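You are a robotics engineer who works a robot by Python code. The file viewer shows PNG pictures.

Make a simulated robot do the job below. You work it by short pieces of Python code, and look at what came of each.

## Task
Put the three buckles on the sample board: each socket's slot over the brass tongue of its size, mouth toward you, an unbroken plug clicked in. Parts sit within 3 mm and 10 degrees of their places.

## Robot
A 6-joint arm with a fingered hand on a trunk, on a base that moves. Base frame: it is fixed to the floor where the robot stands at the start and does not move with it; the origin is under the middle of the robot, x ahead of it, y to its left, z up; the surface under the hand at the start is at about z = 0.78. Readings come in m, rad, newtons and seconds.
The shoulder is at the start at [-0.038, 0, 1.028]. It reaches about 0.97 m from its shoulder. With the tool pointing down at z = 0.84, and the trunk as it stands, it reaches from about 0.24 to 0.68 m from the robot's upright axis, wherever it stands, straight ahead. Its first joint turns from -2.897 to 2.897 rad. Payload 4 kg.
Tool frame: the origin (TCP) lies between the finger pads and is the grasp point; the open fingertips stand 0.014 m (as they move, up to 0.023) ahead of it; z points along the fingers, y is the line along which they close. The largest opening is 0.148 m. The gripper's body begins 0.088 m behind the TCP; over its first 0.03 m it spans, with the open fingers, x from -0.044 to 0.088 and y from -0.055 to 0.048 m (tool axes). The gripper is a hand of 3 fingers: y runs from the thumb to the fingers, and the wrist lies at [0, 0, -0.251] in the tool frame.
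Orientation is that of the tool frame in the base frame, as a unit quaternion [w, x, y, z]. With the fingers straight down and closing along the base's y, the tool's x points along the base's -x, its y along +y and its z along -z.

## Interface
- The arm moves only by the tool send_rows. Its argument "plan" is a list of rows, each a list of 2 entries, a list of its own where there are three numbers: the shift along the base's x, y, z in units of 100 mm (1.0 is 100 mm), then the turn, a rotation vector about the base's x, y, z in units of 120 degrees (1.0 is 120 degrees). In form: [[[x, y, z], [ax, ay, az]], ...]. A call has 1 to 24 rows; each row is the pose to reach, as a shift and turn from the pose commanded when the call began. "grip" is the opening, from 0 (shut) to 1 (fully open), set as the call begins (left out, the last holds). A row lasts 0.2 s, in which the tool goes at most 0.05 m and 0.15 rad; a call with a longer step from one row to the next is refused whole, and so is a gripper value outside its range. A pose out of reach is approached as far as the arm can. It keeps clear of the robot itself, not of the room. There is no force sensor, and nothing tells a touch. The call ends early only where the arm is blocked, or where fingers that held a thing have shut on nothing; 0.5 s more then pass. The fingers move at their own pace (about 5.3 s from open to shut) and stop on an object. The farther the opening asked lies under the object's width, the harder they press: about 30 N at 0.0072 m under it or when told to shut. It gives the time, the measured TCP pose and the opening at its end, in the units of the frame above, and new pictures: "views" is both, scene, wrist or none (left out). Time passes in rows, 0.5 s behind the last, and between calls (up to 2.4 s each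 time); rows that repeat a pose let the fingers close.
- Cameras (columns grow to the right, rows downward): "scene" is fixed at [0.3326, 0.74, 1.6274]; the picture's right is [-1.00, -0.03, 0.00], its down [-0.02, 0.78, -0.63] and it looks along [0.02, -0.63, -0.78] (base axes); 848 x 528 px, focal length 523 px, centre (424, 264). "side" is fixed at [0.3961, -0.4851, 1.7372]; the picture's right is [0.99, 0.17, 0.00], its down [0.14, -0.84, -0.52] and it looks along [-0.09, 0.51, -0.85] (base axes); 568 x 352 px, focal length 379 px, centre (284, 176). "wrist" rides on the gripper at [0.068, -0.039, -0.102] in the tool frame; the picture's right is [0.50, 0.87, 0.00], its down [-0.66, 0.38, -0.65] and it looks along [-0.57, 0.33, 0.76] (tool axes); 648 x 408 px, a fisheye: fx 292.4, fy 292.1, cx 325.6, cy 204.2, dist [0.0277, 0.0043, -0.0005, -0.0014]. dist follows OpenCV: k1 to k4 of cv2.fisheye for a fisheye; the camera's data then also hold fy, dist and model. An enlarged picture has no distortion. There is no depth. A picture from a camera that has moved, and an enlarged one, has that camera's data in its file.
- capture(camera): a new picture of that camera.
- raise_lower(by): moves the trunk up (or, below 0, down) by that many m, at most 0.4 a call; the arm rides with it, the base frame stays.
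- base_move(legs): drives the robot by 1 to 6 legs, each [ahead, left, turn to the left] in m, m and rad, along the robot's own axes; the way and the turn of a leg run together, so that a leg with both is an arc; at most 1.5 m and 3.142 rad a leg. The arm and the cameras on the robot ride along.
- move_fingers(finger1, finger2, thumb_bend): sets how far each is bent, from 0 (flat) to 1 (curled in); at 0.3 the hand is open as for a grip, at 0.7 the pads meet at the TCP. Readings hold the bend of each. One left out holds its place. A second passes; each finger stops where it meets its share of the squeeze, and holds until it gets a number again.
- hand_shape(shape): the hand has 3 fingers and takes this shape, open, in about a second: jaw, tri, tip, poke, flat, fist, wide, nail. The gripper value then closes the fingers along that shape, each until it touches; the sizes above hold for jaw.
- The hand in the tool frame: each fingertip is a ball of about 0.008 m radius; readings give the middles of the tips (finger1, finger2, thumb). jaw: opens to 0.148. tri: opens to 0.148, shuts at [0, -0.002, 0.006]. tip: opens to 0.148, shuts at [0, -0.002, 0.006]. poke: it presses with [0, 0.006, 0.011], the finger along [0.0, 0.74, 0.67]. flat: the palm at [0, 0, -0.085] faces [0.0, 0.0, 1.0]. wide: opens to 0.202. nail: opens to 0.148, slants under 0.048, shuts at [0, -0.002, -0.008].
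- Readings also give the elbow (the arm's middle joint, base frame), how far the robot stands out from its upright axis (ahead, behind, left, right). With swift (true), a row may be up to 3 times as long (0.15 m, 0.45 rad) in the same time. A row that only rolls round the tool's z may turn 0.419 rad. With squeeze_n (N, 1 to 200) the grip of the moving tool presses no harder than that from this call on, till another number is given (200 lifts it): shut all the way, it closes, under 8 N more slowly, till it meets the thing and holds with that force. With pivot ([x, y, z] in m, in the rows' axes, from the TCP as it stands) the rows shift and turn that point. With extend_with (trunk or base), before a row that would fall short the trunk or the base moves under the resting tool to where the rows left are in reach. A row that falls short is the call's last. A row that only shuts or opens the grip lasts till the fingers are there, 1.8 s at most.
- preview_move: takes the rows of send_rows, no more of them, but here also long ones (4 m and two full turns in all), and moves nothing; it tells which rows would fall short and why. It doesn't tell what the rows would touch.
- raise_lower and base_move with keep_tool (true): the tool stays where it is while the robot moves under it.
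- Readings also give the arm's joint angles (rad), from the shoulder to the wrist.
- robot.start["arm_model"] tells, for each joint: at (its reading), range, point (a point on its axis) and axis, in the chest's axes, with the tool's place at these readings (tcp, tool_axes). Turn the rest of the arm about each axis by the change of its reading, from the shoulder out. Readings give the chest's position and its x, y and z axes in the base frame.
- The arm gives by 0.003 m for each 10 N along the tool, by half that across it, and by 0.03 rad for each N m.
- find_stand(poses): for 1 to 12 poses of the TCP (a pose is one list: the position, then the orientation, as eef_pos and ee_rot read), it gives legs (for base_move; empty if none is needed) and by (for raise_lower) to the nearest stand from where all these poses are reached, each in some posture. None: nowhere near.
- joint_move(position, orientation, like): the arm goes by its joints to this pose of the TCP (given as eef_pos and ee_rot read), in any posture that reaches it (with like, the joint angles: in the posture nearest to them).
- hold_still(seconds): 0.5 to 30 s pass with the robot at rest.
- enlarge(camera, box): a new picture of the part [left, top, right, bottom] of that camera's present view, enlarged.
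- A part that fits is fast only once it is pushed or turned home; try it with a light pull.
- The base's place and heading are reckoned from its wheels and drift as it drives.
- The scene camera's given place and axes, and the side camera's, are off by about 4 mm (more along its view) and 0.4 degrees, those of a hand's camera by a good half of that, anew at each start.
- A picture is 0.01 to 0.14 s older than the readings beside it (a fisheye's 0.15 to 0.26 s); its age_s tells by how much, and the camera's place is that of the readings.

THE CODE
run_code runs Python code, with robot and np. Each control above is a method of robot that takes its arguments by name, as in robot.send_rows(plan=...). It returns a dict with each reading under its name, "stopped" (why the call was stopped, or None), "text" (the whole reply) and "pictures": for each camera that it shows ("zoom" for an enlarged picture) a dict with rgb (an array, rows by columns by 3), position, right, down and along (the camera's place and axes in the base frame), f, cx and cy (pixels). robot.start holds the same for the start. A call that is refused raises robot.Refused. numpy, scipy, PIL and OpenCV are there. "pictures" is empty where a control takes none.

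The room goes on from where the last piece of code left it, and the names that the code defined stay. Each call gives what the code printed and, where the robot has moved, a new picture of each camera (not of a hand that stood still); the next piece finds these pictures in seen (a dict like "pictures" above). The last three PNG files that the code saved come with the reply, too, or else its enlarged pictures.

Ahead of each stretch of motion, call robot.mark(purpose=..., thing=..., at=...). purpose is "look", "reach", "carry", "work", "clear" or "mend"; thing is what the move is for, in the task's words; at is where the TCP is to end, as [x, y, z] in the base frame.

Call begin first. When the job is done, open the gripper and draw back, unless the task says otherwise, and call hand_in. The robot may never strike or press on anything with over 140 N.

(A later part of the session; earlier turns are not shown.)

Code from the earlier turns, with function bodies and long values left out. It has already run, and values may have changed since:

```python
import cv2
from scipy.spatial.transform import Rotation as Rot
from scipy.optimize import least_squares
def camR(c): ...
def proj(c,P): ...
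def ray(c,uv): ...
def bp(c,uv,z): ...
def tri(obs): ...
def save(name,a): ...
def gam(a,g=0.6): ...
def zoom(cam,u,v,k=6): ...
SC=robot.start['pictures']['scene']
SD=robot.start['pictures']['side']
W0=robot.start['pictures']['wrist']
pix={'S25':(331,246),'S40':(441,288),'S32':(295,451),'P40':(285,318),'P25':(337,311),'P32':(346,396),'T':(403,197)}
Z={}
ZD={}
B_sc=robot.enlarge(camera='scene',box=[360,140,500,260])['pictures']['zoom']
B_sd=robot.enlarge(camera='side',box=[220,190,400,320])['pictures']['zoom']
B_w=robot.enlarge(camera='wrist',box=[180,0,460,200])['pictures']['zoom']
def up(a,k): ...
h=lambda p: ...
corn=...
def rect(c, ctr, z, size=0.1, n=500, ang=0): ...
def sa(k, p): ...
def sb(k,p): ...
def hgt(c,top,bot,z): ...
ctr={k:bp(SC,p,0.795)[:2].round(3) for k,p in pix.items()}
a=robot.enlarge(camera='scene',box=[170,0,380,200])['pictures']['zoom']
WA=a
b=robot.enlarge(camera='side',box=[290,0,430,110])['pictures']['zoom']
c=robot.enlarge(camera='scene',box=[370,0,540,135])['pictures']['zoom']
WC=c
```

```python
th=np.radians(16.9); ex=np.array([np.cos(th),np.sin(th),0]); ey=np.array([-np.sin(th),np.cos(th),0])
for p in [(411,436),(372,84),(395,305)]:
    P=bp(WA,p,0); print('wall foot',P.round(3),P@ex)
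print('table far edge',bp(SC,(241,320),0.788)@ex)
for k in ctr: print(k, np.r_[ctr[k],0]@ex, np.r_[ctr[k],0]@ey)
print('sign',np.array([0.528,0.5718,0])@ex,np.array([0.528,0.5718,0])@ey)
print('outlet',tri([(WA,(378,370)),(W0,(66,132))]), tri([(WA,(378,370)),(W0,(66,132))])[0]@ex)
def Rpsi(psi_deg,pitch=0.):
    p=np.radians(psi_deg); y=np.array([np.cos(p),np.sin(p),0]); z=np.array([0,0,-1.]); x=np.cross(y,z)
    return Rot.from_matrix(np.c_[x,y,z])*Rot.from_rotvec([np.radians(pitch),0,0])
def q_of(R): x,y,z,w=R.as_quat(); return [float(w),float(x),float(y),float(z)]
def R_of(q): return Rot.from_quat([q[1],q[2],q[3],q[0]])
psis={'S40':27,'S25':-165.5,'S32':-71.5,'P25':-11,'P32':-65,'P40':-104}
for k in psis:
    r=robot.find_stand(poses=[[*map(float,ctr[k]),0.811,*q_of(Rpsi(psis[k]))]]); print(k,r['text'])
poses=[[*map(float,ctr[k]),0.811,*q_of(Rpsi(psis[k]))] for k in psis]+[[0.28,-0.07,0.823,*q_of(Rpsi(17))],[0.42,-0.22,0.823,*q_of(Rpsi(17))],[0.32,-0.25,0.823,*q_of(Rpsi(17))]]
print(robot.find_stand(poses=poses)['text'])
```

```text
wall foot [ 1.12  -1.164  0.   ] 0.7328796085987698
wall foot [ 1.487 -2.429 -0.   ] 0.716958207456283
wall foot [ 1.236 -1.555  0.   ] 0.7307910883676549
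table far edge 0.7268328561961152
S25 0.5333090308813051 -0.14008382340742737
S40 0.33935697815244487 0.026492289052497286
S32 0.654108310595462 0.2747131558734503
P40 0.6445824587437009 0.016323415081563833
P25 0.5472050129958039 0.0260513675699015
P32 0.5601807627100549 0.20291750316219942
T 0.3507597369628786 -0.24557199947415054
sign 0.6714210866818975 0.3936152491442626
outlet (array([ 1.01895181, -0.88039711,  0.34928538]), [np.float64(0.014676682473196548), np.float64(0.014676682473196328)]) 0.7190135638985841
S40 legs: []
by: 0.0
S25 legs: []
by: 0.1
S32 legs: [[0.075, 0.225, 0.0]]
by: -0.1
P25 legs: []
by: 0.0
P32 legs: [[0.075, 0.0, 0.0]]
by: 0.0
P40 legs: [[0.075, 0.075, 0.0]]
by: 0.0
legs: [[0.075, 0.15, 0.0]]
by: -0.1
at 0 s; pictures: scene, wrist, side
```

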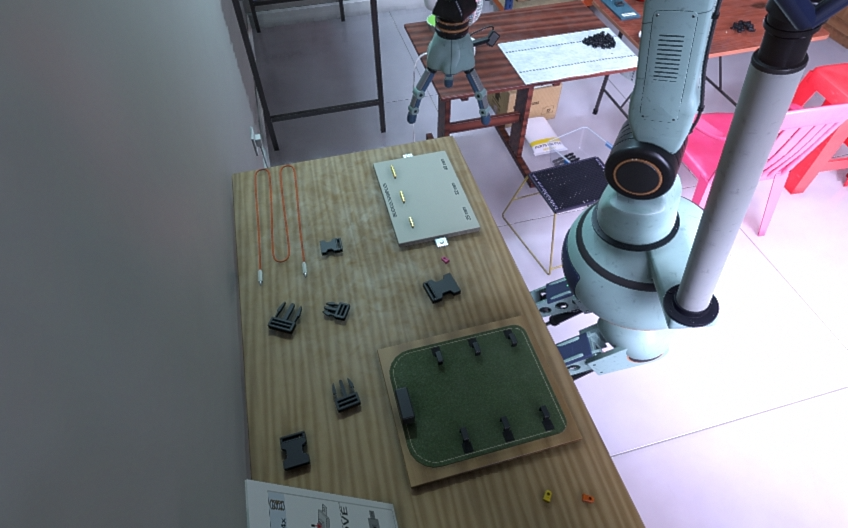

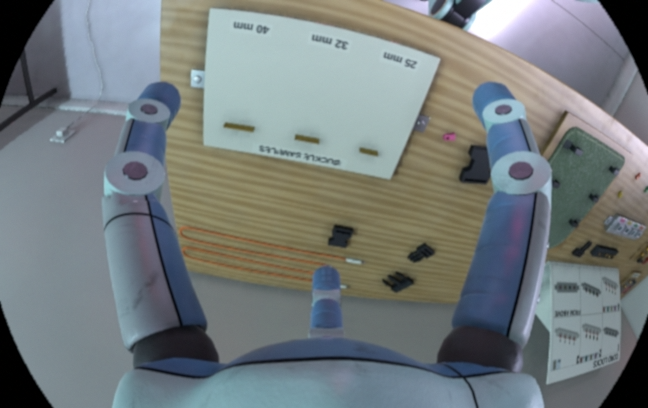

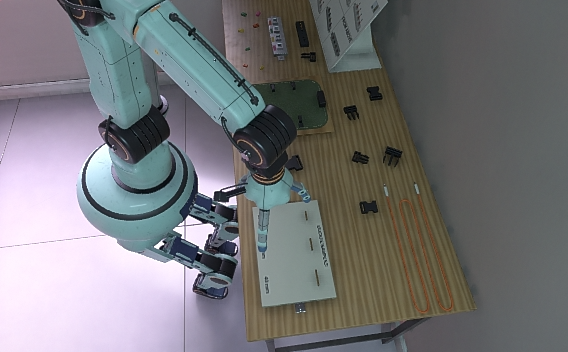

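```python
AM=robot.start['arm_model']
def fk(q,cp,cax):
    T=np.eye(4)
    for i in range(7):
        ax=np.array(AM['axis'][i]); 
        if np.linalg.norm(ax)<0.5: continue
        R=Rot.from_rotvec(ax/np.linalg.norm(ax)*(q[i]-AM['at'][i])).as_matrix(); p=np.array(AM['point'][i])
        M=np.eye(4);M[:3,:3]=R;M[:3,3]=p-R@p; T=T@M
    p=T[:3,:3]@np.array(AM['tcp'])+T[:3,3]; R=T[:3,:3]@np.array(AM['tool_axes']).T
    C=np.array(cax).T
    return np.array(cp)+C@p, Rot.from_matrix(C@R)
def ik(p,R,cp,cax,q0):
    def f(x):
        q=np.r_[x[:2],0,x[2:]]; pp,RR=fk(q,cp,cax); return np.r_[pp-p,0.3*(RR*R.inv()).as_rotvec()]
    s=least_squares(f,np.r_[q0[:2],q0[3:]]); return np.r_[s.x[:2],0,s.x[2:]],np.linalg.norm(s.fun)
st=robot.start; cp=np.array(st['chest position']); cax=st['chest axes']; q0=np.array(st['joint angles'])
print(fk(q0,cp,cax)[0])
def UV(u,v,z): return u*ex+v*ey+np.array([0,0,z])
def show(n,p,psi,cp=cp):
    qq=q0.copy(); az=np.arctan2(p[1]-cp[1],p[0]-cp[0]); qq[0]=-az; qq[6]=-np.radians(psi)+az
    q,e=ik(np.array(p),Rpsi(psi),cp,cax,qq); print(n,psi,np.degrees(q).round(0),round(e,4))
show('S40 board',UV(0.335,-0.329,0.824),137); show('P40 board',UV(0.235,-0.329,0.824),137);show('P40 board',UV(0.235,-0.329,0.824),-103)
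show('P25 board',UV(0.26,-0.16,0.824),17);show('P25 board',UV(0.26,-0.16,0.824),-103)
show('P40',[0.617,0.232,0.811],136); show('P32',[0.47,0.38,0.811],-65)
for du,dv in [(0,0.12),(0.03,0.12),(0.03,0.08),(0,0.2)]:
    c2=cp+du*ex+dv*ey; print(du,dv); show(' S32',[0.546,0.453,0.811],48.5,c2); show(' S32 up',[0.546,0.453,0.87],48.5,c2); show(' S32 board',UV(0.338,-0.245,0.824),137,c2);show(' P40',[0.617,0.232,0.811],136,c2)
T40=zoom('scene',394,172,k=12);T25=zoom('scene',411,222,k=12)
Tw=zoom('wrist',239,127,k=6)
Td=zoom('side',317,277,k=10)
print(Tw['rgb'].shape)
save('a.png',np.hstack([up(T40['rgb'][114:414,274:574],2),up(T25['rgb'][114:414,274:574],2),up(Td['rgb'][26:326,184:384],2)]));save('b.png',up(Tw['rgb'],2))
```

```text
[ 0.31375572 -0.14728552  1.02586262]
S40 board 137 [  26.   26.    0.  104.    7.   41. -169.] 0.0
P40 board 137 [  36.   19.    0.  118.   11.   34. -181.] 0.0
P40 board -103 [ 36.  19.   0. 118.  11.  34.  59.] 0.0
P25 board 17 [ 14.   9.   0. 135.   6.  26. -36.] 0.0
P25 board -103 [ 14.   9.   0. 135.   6.  26.  84.] 0.0
P40 136 [ -20.   56.    0.   45.   -4.   70. -115.] 0.0
P32 -65 [-38.  45.   0.  70.  -8.  57. 106.] 0.0
0 0.12
 S32 48.5 [-29.  60.   0.  38.  -5.  73. -18.] 0.0
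 S32 up 48.5 [-30.  57.   0.  34.  -5.  80. -18.] 0.0
 S32 board 137 [  29.   29.    0.   98.    7.   44. -171.] 0.0
 P40 136 [ -10.   57.    0.   42.   -2.   71. -126.] 0.0
0.03 0.12
 S32 48.5 [-30.  52.   0.  54.  -6.  65. -17.] 0.0
 S32 up 48.5 [-30.  48.   0.  52.  -6.  71. -17.] 0.0
 S32 board 137 [  32.   27.    0.  102.    8.   42. -174.] 0.0
 P40 136 [ -10.   49.    0.   57.   -2.   63. -126.] 0.0
0.03 0.08
 S32 48.5 [-33.  54.   0.  50.  -6.  67. -13.] 0.0
 S32 up 48.5 [-34.  51.   0.  47.  -6.  73. -13.] 0.0
 S32 board 137 [  28.   23.    0.  109.    8.   39. -171.] 0.0
 P40 136 [ -13.   49.    0.   58.   -3.   63. -122.] 0.0
0 0.2
 S32 48.5 [-23.  55.   0.  46.  -4.  69. -25.] 0.0
 S32 up 48.5 [-23.  52.   0.  43.  -4.  76. -25.] 0.0
 S32 board 137 [  35.   37.    0.   83.    8.   52. -176.] 0.0
 P40 136 [  -3.   62.    0.   31.   -1.   77. -133.] 0.0
(648, 648, 3)
at 0 s; pictures: a.png, b.png
```

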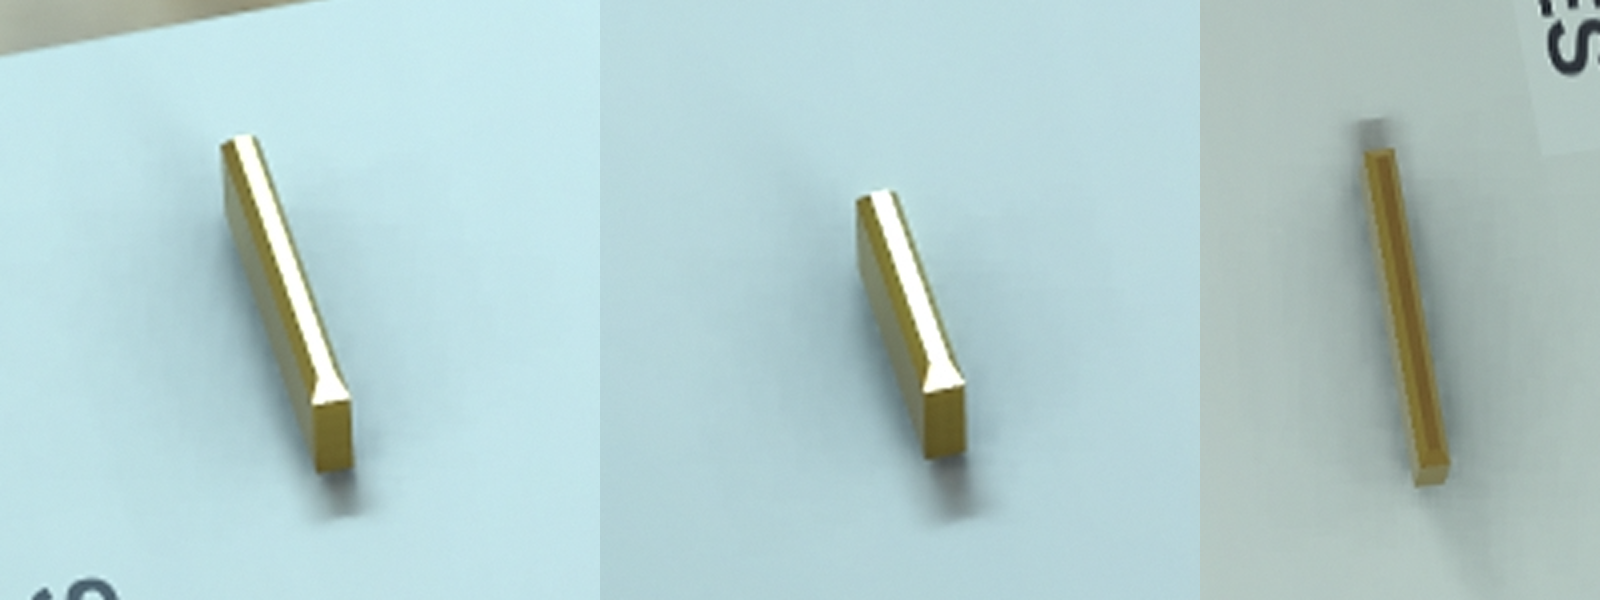

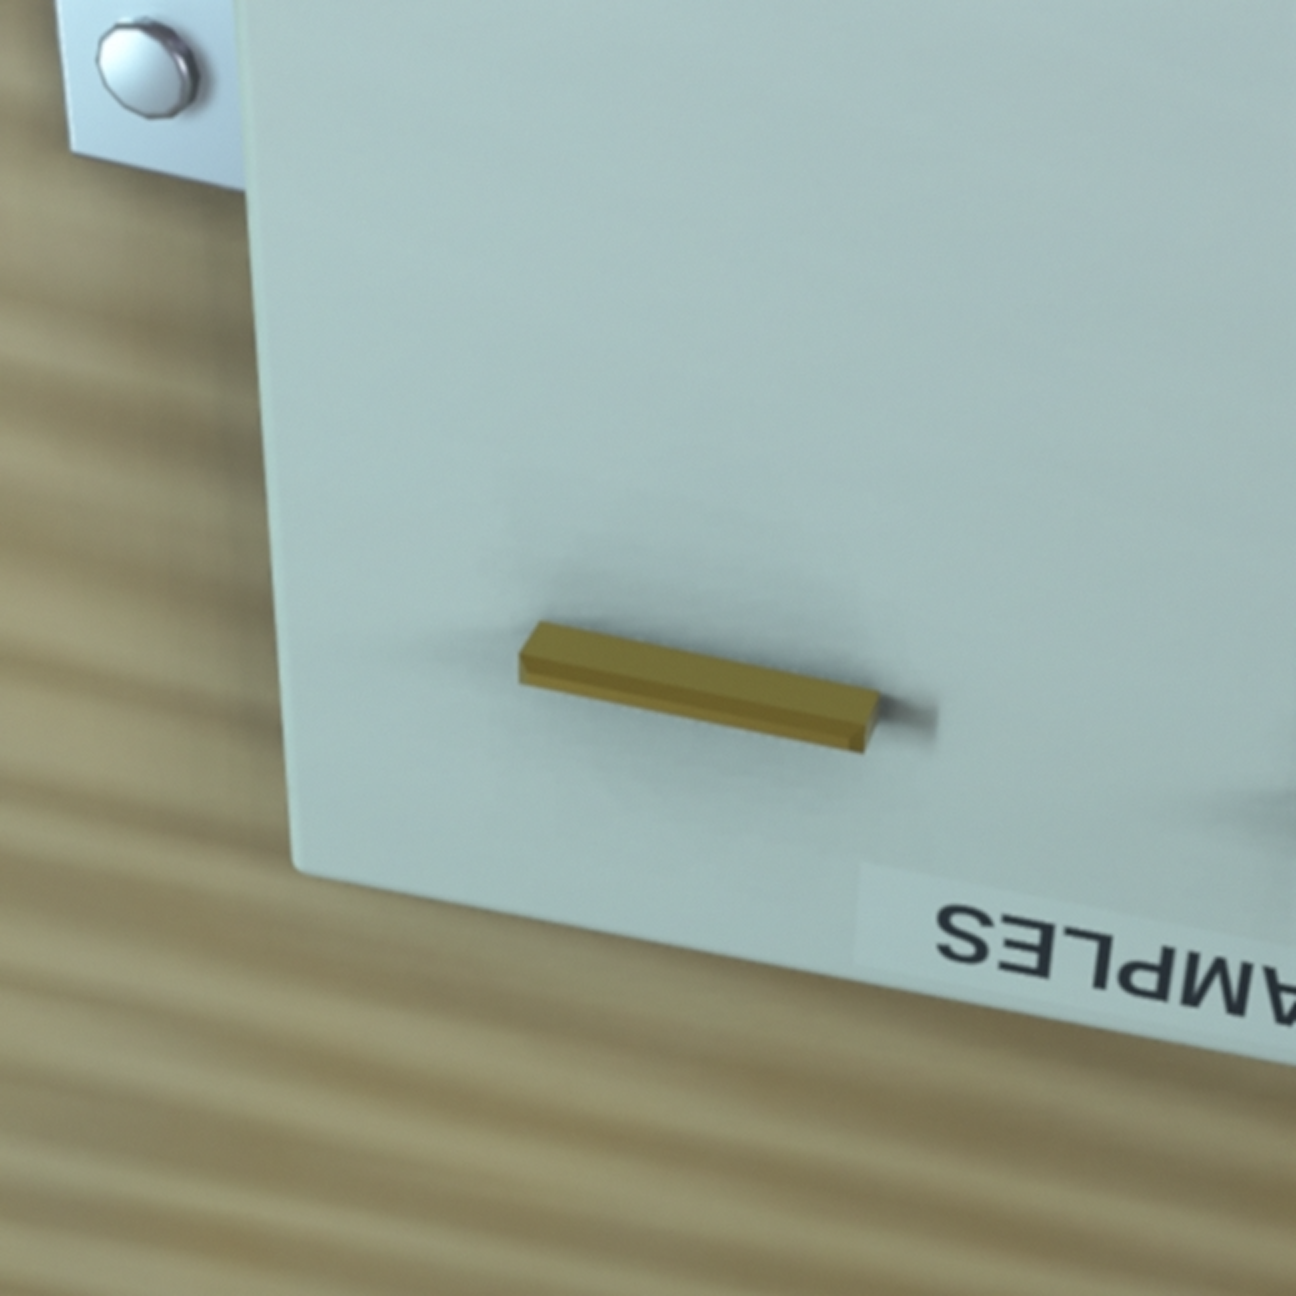

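```python
from scipy.interpolate import PchipInterpolator
CMD={'p':np.array(st['eef_pos'],float),'psi':90.0,'tilt':np.zeros(3)}
LOG=[]
def Rc(psi,tilt): return Rot.from_rotvec(tilt)*Rpsi(psi)
def rows_from(ps,psis,tilts=None):
    R0=Rc(CMD['psi'],CMD['tilt']); plan=[]
    if tilts is None: tilts=[CMD['tilt']]*len(ps)
    for p,s,t in zip(ps,psis,tilts):
        rv=(Rc(s,t)*R0.inv()).as_rotvec()
        plan.append([[float(v) for v in (np.array(p)-CMD['p'])/0.1],[float(v) for v in rv/np.radians(120)]])
    return plan
def psi_of(R):
    y=R.apply([0,1,0]); return np.degrees(np.arctan2(y[1],y[0]))
def report(r):
    p=np.array(r['eef_pos']);R=R_of(r['ee_rot'])
    print('t',r['t'],'stopped',r['stopped'],'pos',p,'err mm',((p-CMD['p'])*1000).round(1),'psi',round(psi_of(R),2),'rot err deg',np.degrees((R*Rpsi(CMD['psi']).inv()).as_rotvec()).round(2))
    print(' width',r['width'],'bend',r['bend'],'tips',r['fingertips']);print(' q',np.degrees(r['joint angles']).round(0),'chest',r['chest position'],'base',r['robot x, y, heading'])
def send(ps,psis,tilts=None,**kw):
    global last
    r=robot.send_rows(plan=rows_from(ps,psis,tilts),**kw)
    CMD['p']=np.array(ps[-1],float);CMD['psi']=float(psis[-1])
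    if tilts is not None: CMD['tilt']=np.array(tilts[-1])
    last=r;LOG.append((dict(CMD),{k:v for k,v in r.items() if k!='pictures'}));report(r)
    if r['stopped']: print(r['text'])
    return r
def bez(P,s):
    P=[np.array(p,float) for p in P]
    while len(P)>1: P=[a*(1-s)+b*s for a,b in zip(P[:-1],P[1:])]
    return P[0]
def path(ctrl,psi1,vmax=0.04,wmax=0.14,nmin=3,turn=(0,1),p0=None,psi0=None):
    p0=CMD['p'] if p0 is None else p0; psi0=CMD['psi'] if psi0 is None else psi0
    s=np.linspace(0,1,801); P=np.array([bez([p0]+list(ctrl),t) for t in s])
    w=np.clip((s-turn[0])/(turn[1]-turn[0]),0,1); w=w*w*(3-2*w); A=psi0+(psi1-psi0)*w
    c=np.r_[0,np.cumsum(((np.linalg.norm(np.diff(P,axis=0),axis=1)/vmax)**4+(np.abs(np.radians(np.diff(A)))/wmax)**4)**.25+1e-9)]
    n=max(nmin,int(np.ceil(c[-1]+2)))
    v=np.minimum(1,np.minimum((np.arange(n)+1)/3,(n-np.arange(n))/3)); t=np.cumsum(v)/v.sum()*c[-1]
    return [np.array([np.interp(x,c,P[:,i]) for i in range(3)]) for x in t],[float(np.interp(x,c,A)) for x in t]
def dirv(a): return np.array([np.cos(np.radians(a)),np.sin(np.radians(a)),0])
tgt=np.array([0.3153,0.1236,0.855])
ps,an=path([[0.315,0.10,0.99],tgt],26.5,vmax=0.03)
print(len(ps)); print(robot.preview_move(plan=rows_from(ps,an))['text'])
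robot.mark(purpose='reach',thing='40 mm socket',at=[0.315,0.124,0.813])
r=send(ps,an,grip=0.48)
```

```text
15
every row is in reach
fingertips at the last pose, as now bent (base frame): [[0.32, 0.206, 0.85], [0.383, 0.079, 0.85], [0.242, 0.087, 0.85]]
t 3.4 stopped None pos [0.3164 0.1241 0.855 ] err mm [1.1 0.5 0. ] psi 26.24 rot err deg [-0.1   0.06 -0.26]
 width 0.0713 bend [0.51, 0.51, 0.51] tips [[0.0362, 0.0222, 0.0054], [-0.0364, 0.0216, 0.0062], [-0.0001, -0.0437, 0.0062]]
 q [-21.   8.   0. 128.  -7.  34.  -0.] chest [-0.0664, 0.0002, 1.0338] base [-0.0019, -0.0007, -0.001]
at 3 s; pictures: scene, wrist, side
```

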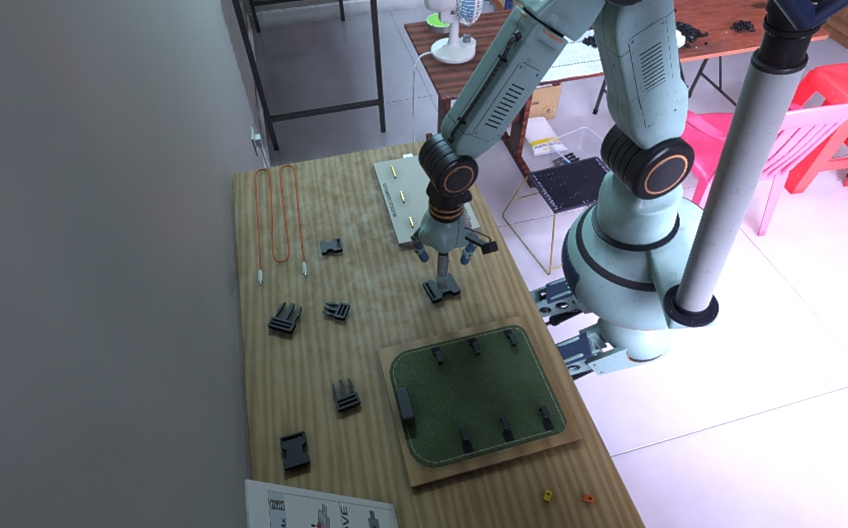

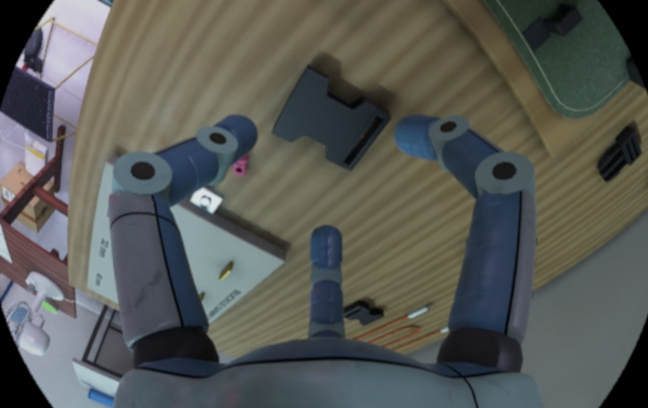

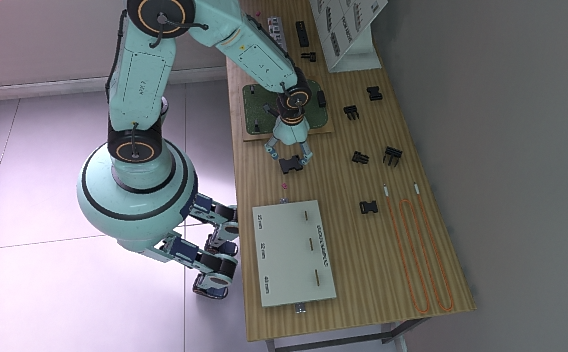

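```python
def toolcam(c,r):
    R=R_of(r['ee_rot']); return R.inv().apply(np.array(c['position'])-r['eef_pos']), R.inv().apply(camR(c))
W1=robot.capture(camera='wrist'); print(W1.keys()); W1r=W1; W1=W1['pictures']['wrist']
print(toolcam(W0,st)); print(toolcam(W1,last)); print(W1r['text'])
def wz(u,v,half): return robot.enlarge(camera='wrist',box=[float(max(0,u-half)),float(max(0,v-half)),float(min(648,u+half)),float(min(408,v+half))])['pictures']['zoom']
H1=dict(last)
W1a=wz(332,116,70); W1b=wz(235,255,80); W1c=wz(620,152,30); W1d=wz(385,315,50)
C1=zoom('scene',445,270,k=6); D1=zoom('side',288,155,k=6)
B_sd2=robot.enlarge(camera='side',box=[220,190,400,320])['pictures']['zoom']
save('a.png',up(gam(W1a['rgb']),2)); save('b.png',up(gam(C1['rgb'],.7),2)); save('c.png',up(gam(D1['rgb'],.7),3))
```

```text
dict_keys(['stopped', 'text', 'taken', 'pictures'])
(array([ 0.0687, -0.0384, -0.1025]), array([[ 0.5005,  0.8657,  0.    ],
       [-0.6556,  0.3789, -0.6531],
       [-0.5655,  0.327 ,  0.7572]]))
(array([ 0.06805526, -0.03892648, -0.10210598]), array([[ 5.01259510e-01,  8.65252508e-01,  7.00644867e-04],
       [-6.54675440e-01,  3.79870173e-01, -6.53554971e-01],
       [-5.65838213e-01,  3.27216396e-01,  7.56943444e-01]]))
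taken
at 3 s; pictures: a.png, b.png, c.png
```

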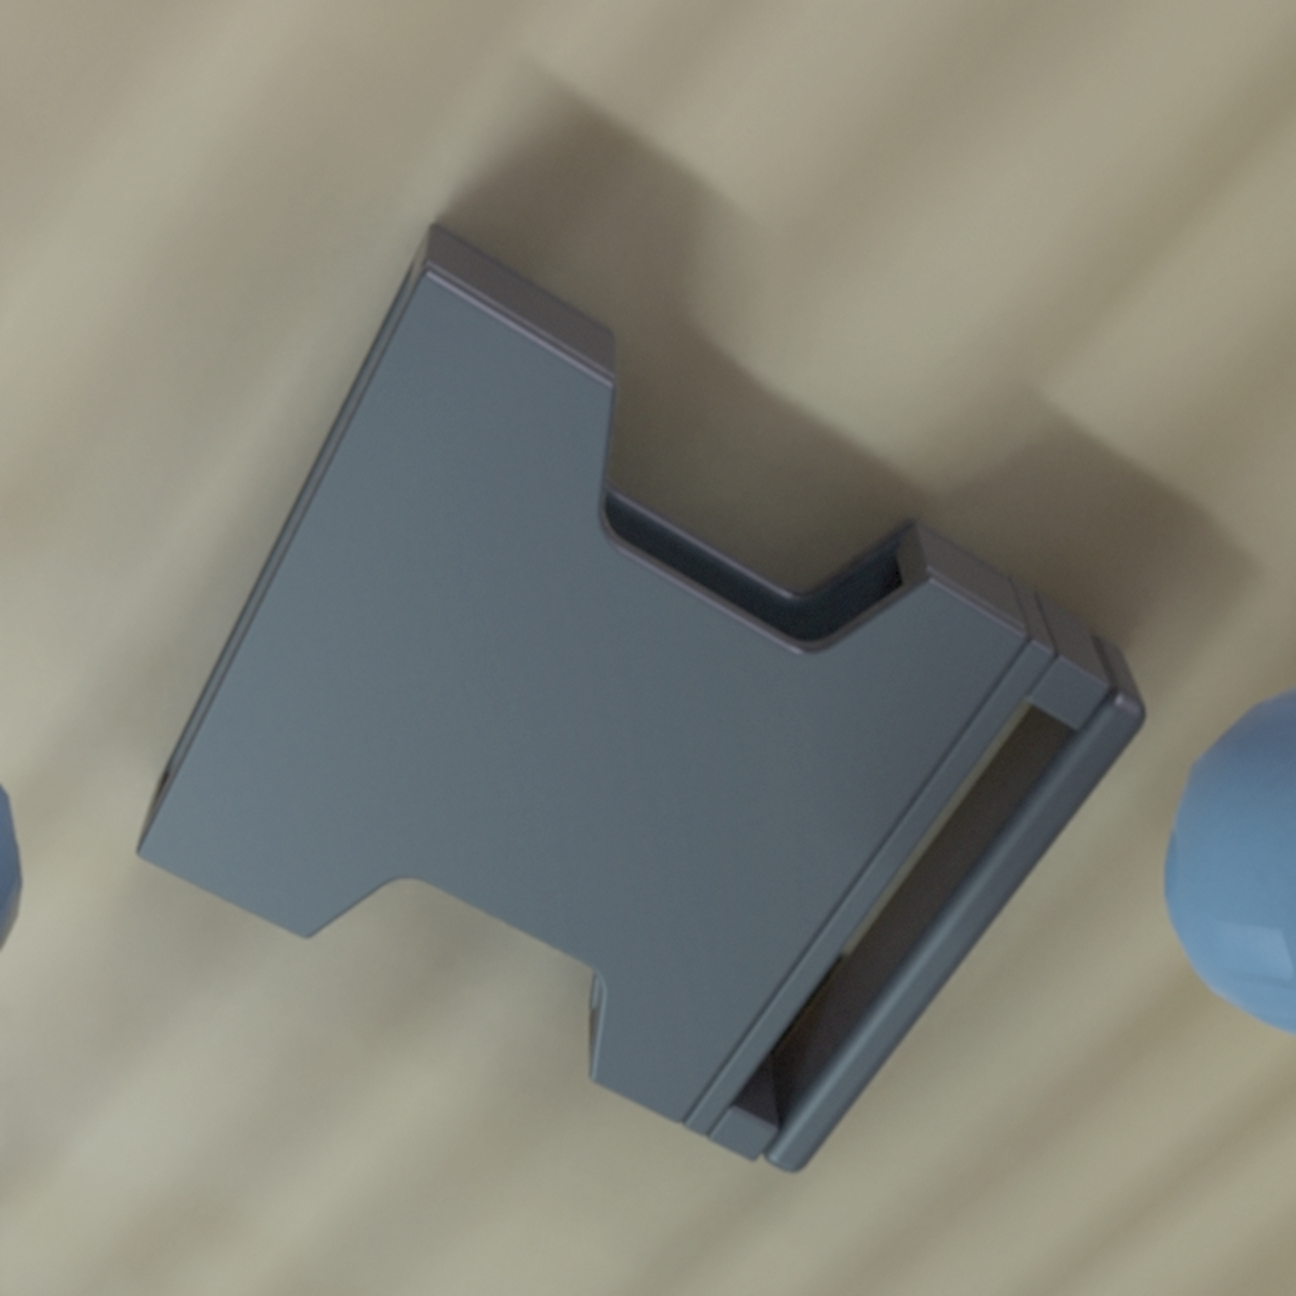

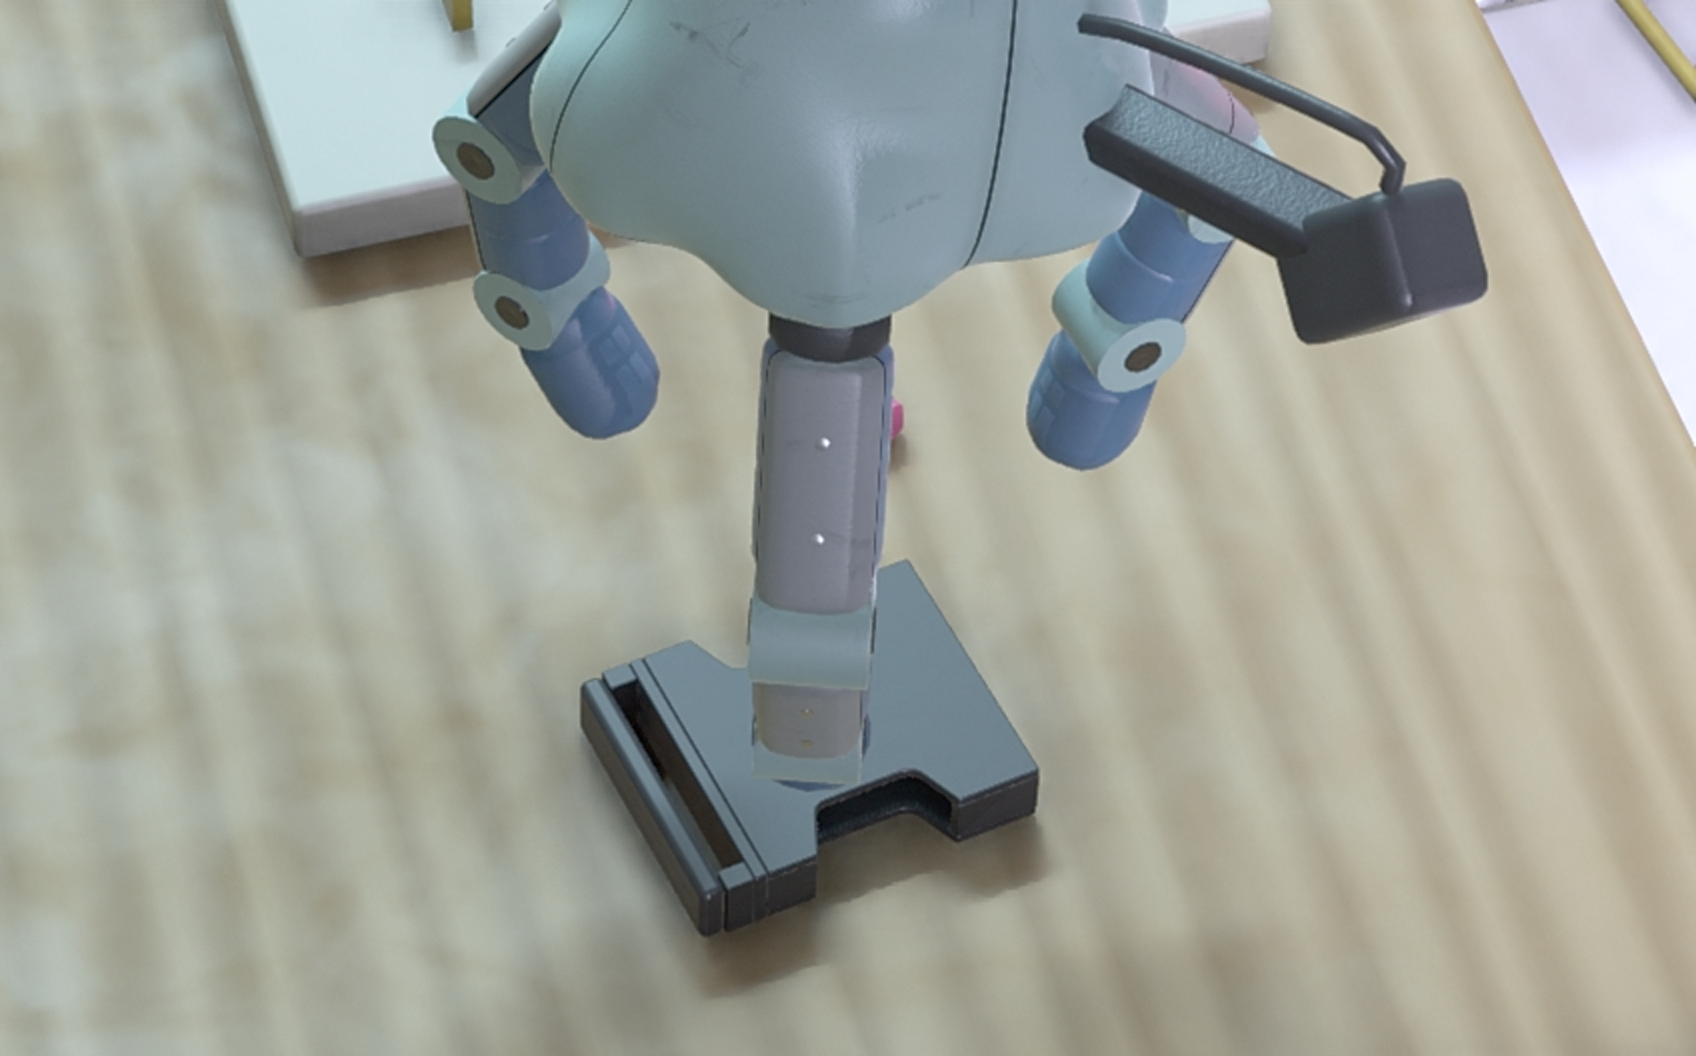

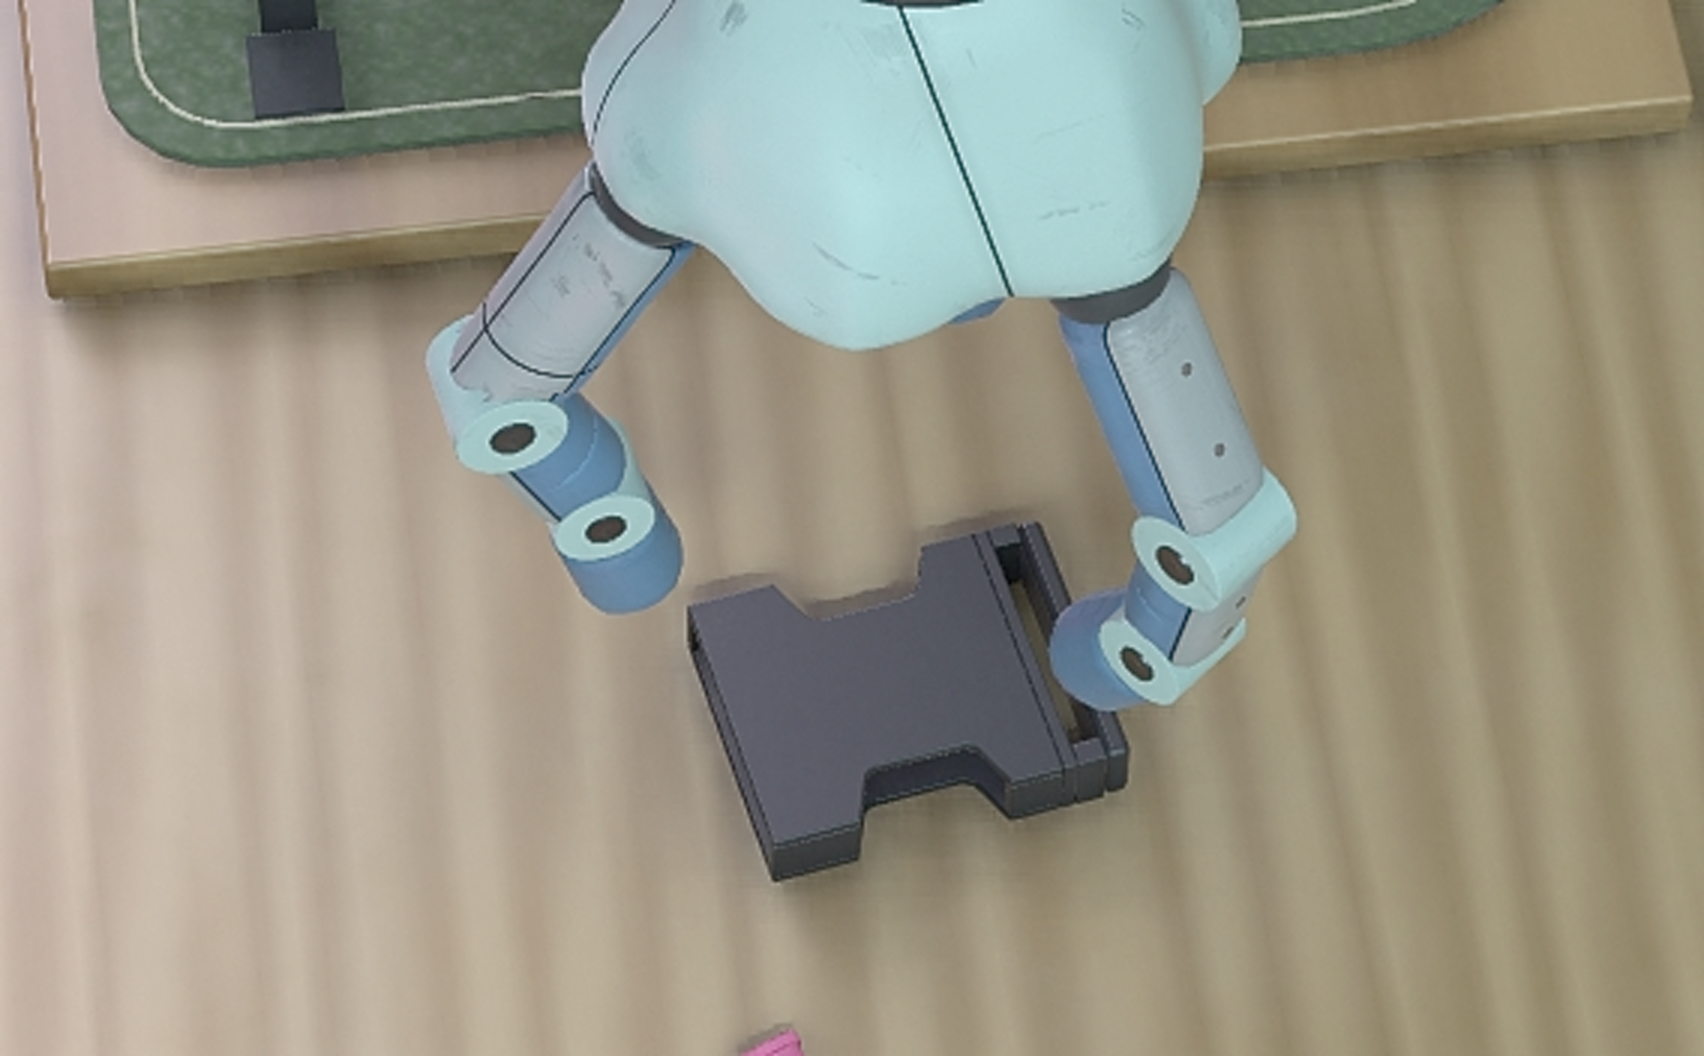

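```python
def tips_world(r): return R_of(r['ee_rot']).apply(r['fingertips'])+r['eef_pos']
def draw(c,k=1,segs=(),balls=(),g=0.7,pts=(),col=(255,0,0)):
    im=np.ascontiguousarray(up(gam(c['rgb'],g),k))
    for s in segs:
        P=np.linspace(s[0],s[1],8); uv=proj(c,P)*k-0.5
        if np.abs(uv).max()<1e4: cv2.polylines(im,[np.round(uv*16).astype(np.int32)],False,col,1,cv2.LINE_AA,4)
    for P,rad in balls:
        d=P-c['position'];d/=np.linalg.norm(d);a=np.cross(d,[1,0,0.]);a/=np.linalg.norm(a);b=np.cross(d,a)
        t=np.linspace(0,2*np.pi,50)[:,None]; uv=proj(c,P+rad*(np.cos(t)*a+np.sin(t)*b))*k-0.5
        cv2.polylines(im,[np.round(uv*16).astype(np.int32)],False,(255,255,0),1,cv2.LINE_AA,4)
    for p in pts: cv2.circle(im,tuple(int(round(x*k-0.5)) for x in p),2,(0,255,0),-1)
    return im
W1e=wz(325,160,135)
bl=[(P,0.008) for P in tips_world(H1)]
save('a.png',draw(W1e,2,balls=bl))
bl0=[(P,0.008) for P in tips_world(st)]
save('b.png',np.vstack([draw(C1,2,balls=bl)[200:600,400:1300],draw(D1,3,balls=bl)[400:800,400:1300],draw(WC,2,balls=bl0)[600:1000,400:1300]]))
t3=lambda p:np.array(p)/3.
for n,a,b,c in [('mouthL',(427,271),(1039,767),(690,606)),('mouthR',(137,852),(907,560),(773,846)),('slotR1',(731,1102),(636,681),(1070,744)),('slotL1',(1029,698),(744,862),(996,547))]:
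    o=[(W1a,h(a)),(C1,h(b)),(D1,t3(c))]
    for oo in (o,o[1:],o[:2],[o[0],o[2]]):
        P,e=tri(oo); print(n,P.round(4),(np.array(e)*1000).round(1))
save('c.png',up(gam(W1b['rgb'],.8),2))
```

```text
mouthL [0.2779 0.1337 0.8001] [3.7 2.1 2.8]
mouthL [0.2772 0.1312 0.8004] [1.2 1.2]
mouthL [0.2784 0.1387 0.8099] [0.7 0.7]
mouthL [0.2778 0.1354 0.7957] [2.6 2.6]
mouthR [0.2991 0.091  0.7976] [4.4 3.4 2.6]
mouthR [0.2985 0.0881 0.7995] [1.3 1.3]
mouthR [0.2986 0.0985 0.8091] [2.7 2.7]
mouthR [0.2989 0.0929 0.7934] [2.5 2.5]
slotR1 [0.343  0.1175 0.7984] [3.2 3.1 1.7]
slotR1 [0.3432 0.1153 0.8   ] [1.4 1.4]
slotR1 [0.343  0.1192 0.801 ] [2.9 2.9]
slotR1 [0.3426 0.1193 0.7952] [1.3 1.3]
slotL1 [0.325  0.1532 0.7998] [2.3 2.  1.6]
slotL1 [0.3251 0.1516 0.8002] [1.1 1.1]
slotL1 [0.325  0.1547 0.8024] [1.7 1.7]
slotL1 [0.3247 0.1546 0.7971] [1.3 1.3]
at 3 s; pictures: a.png, b.png, c.png
```

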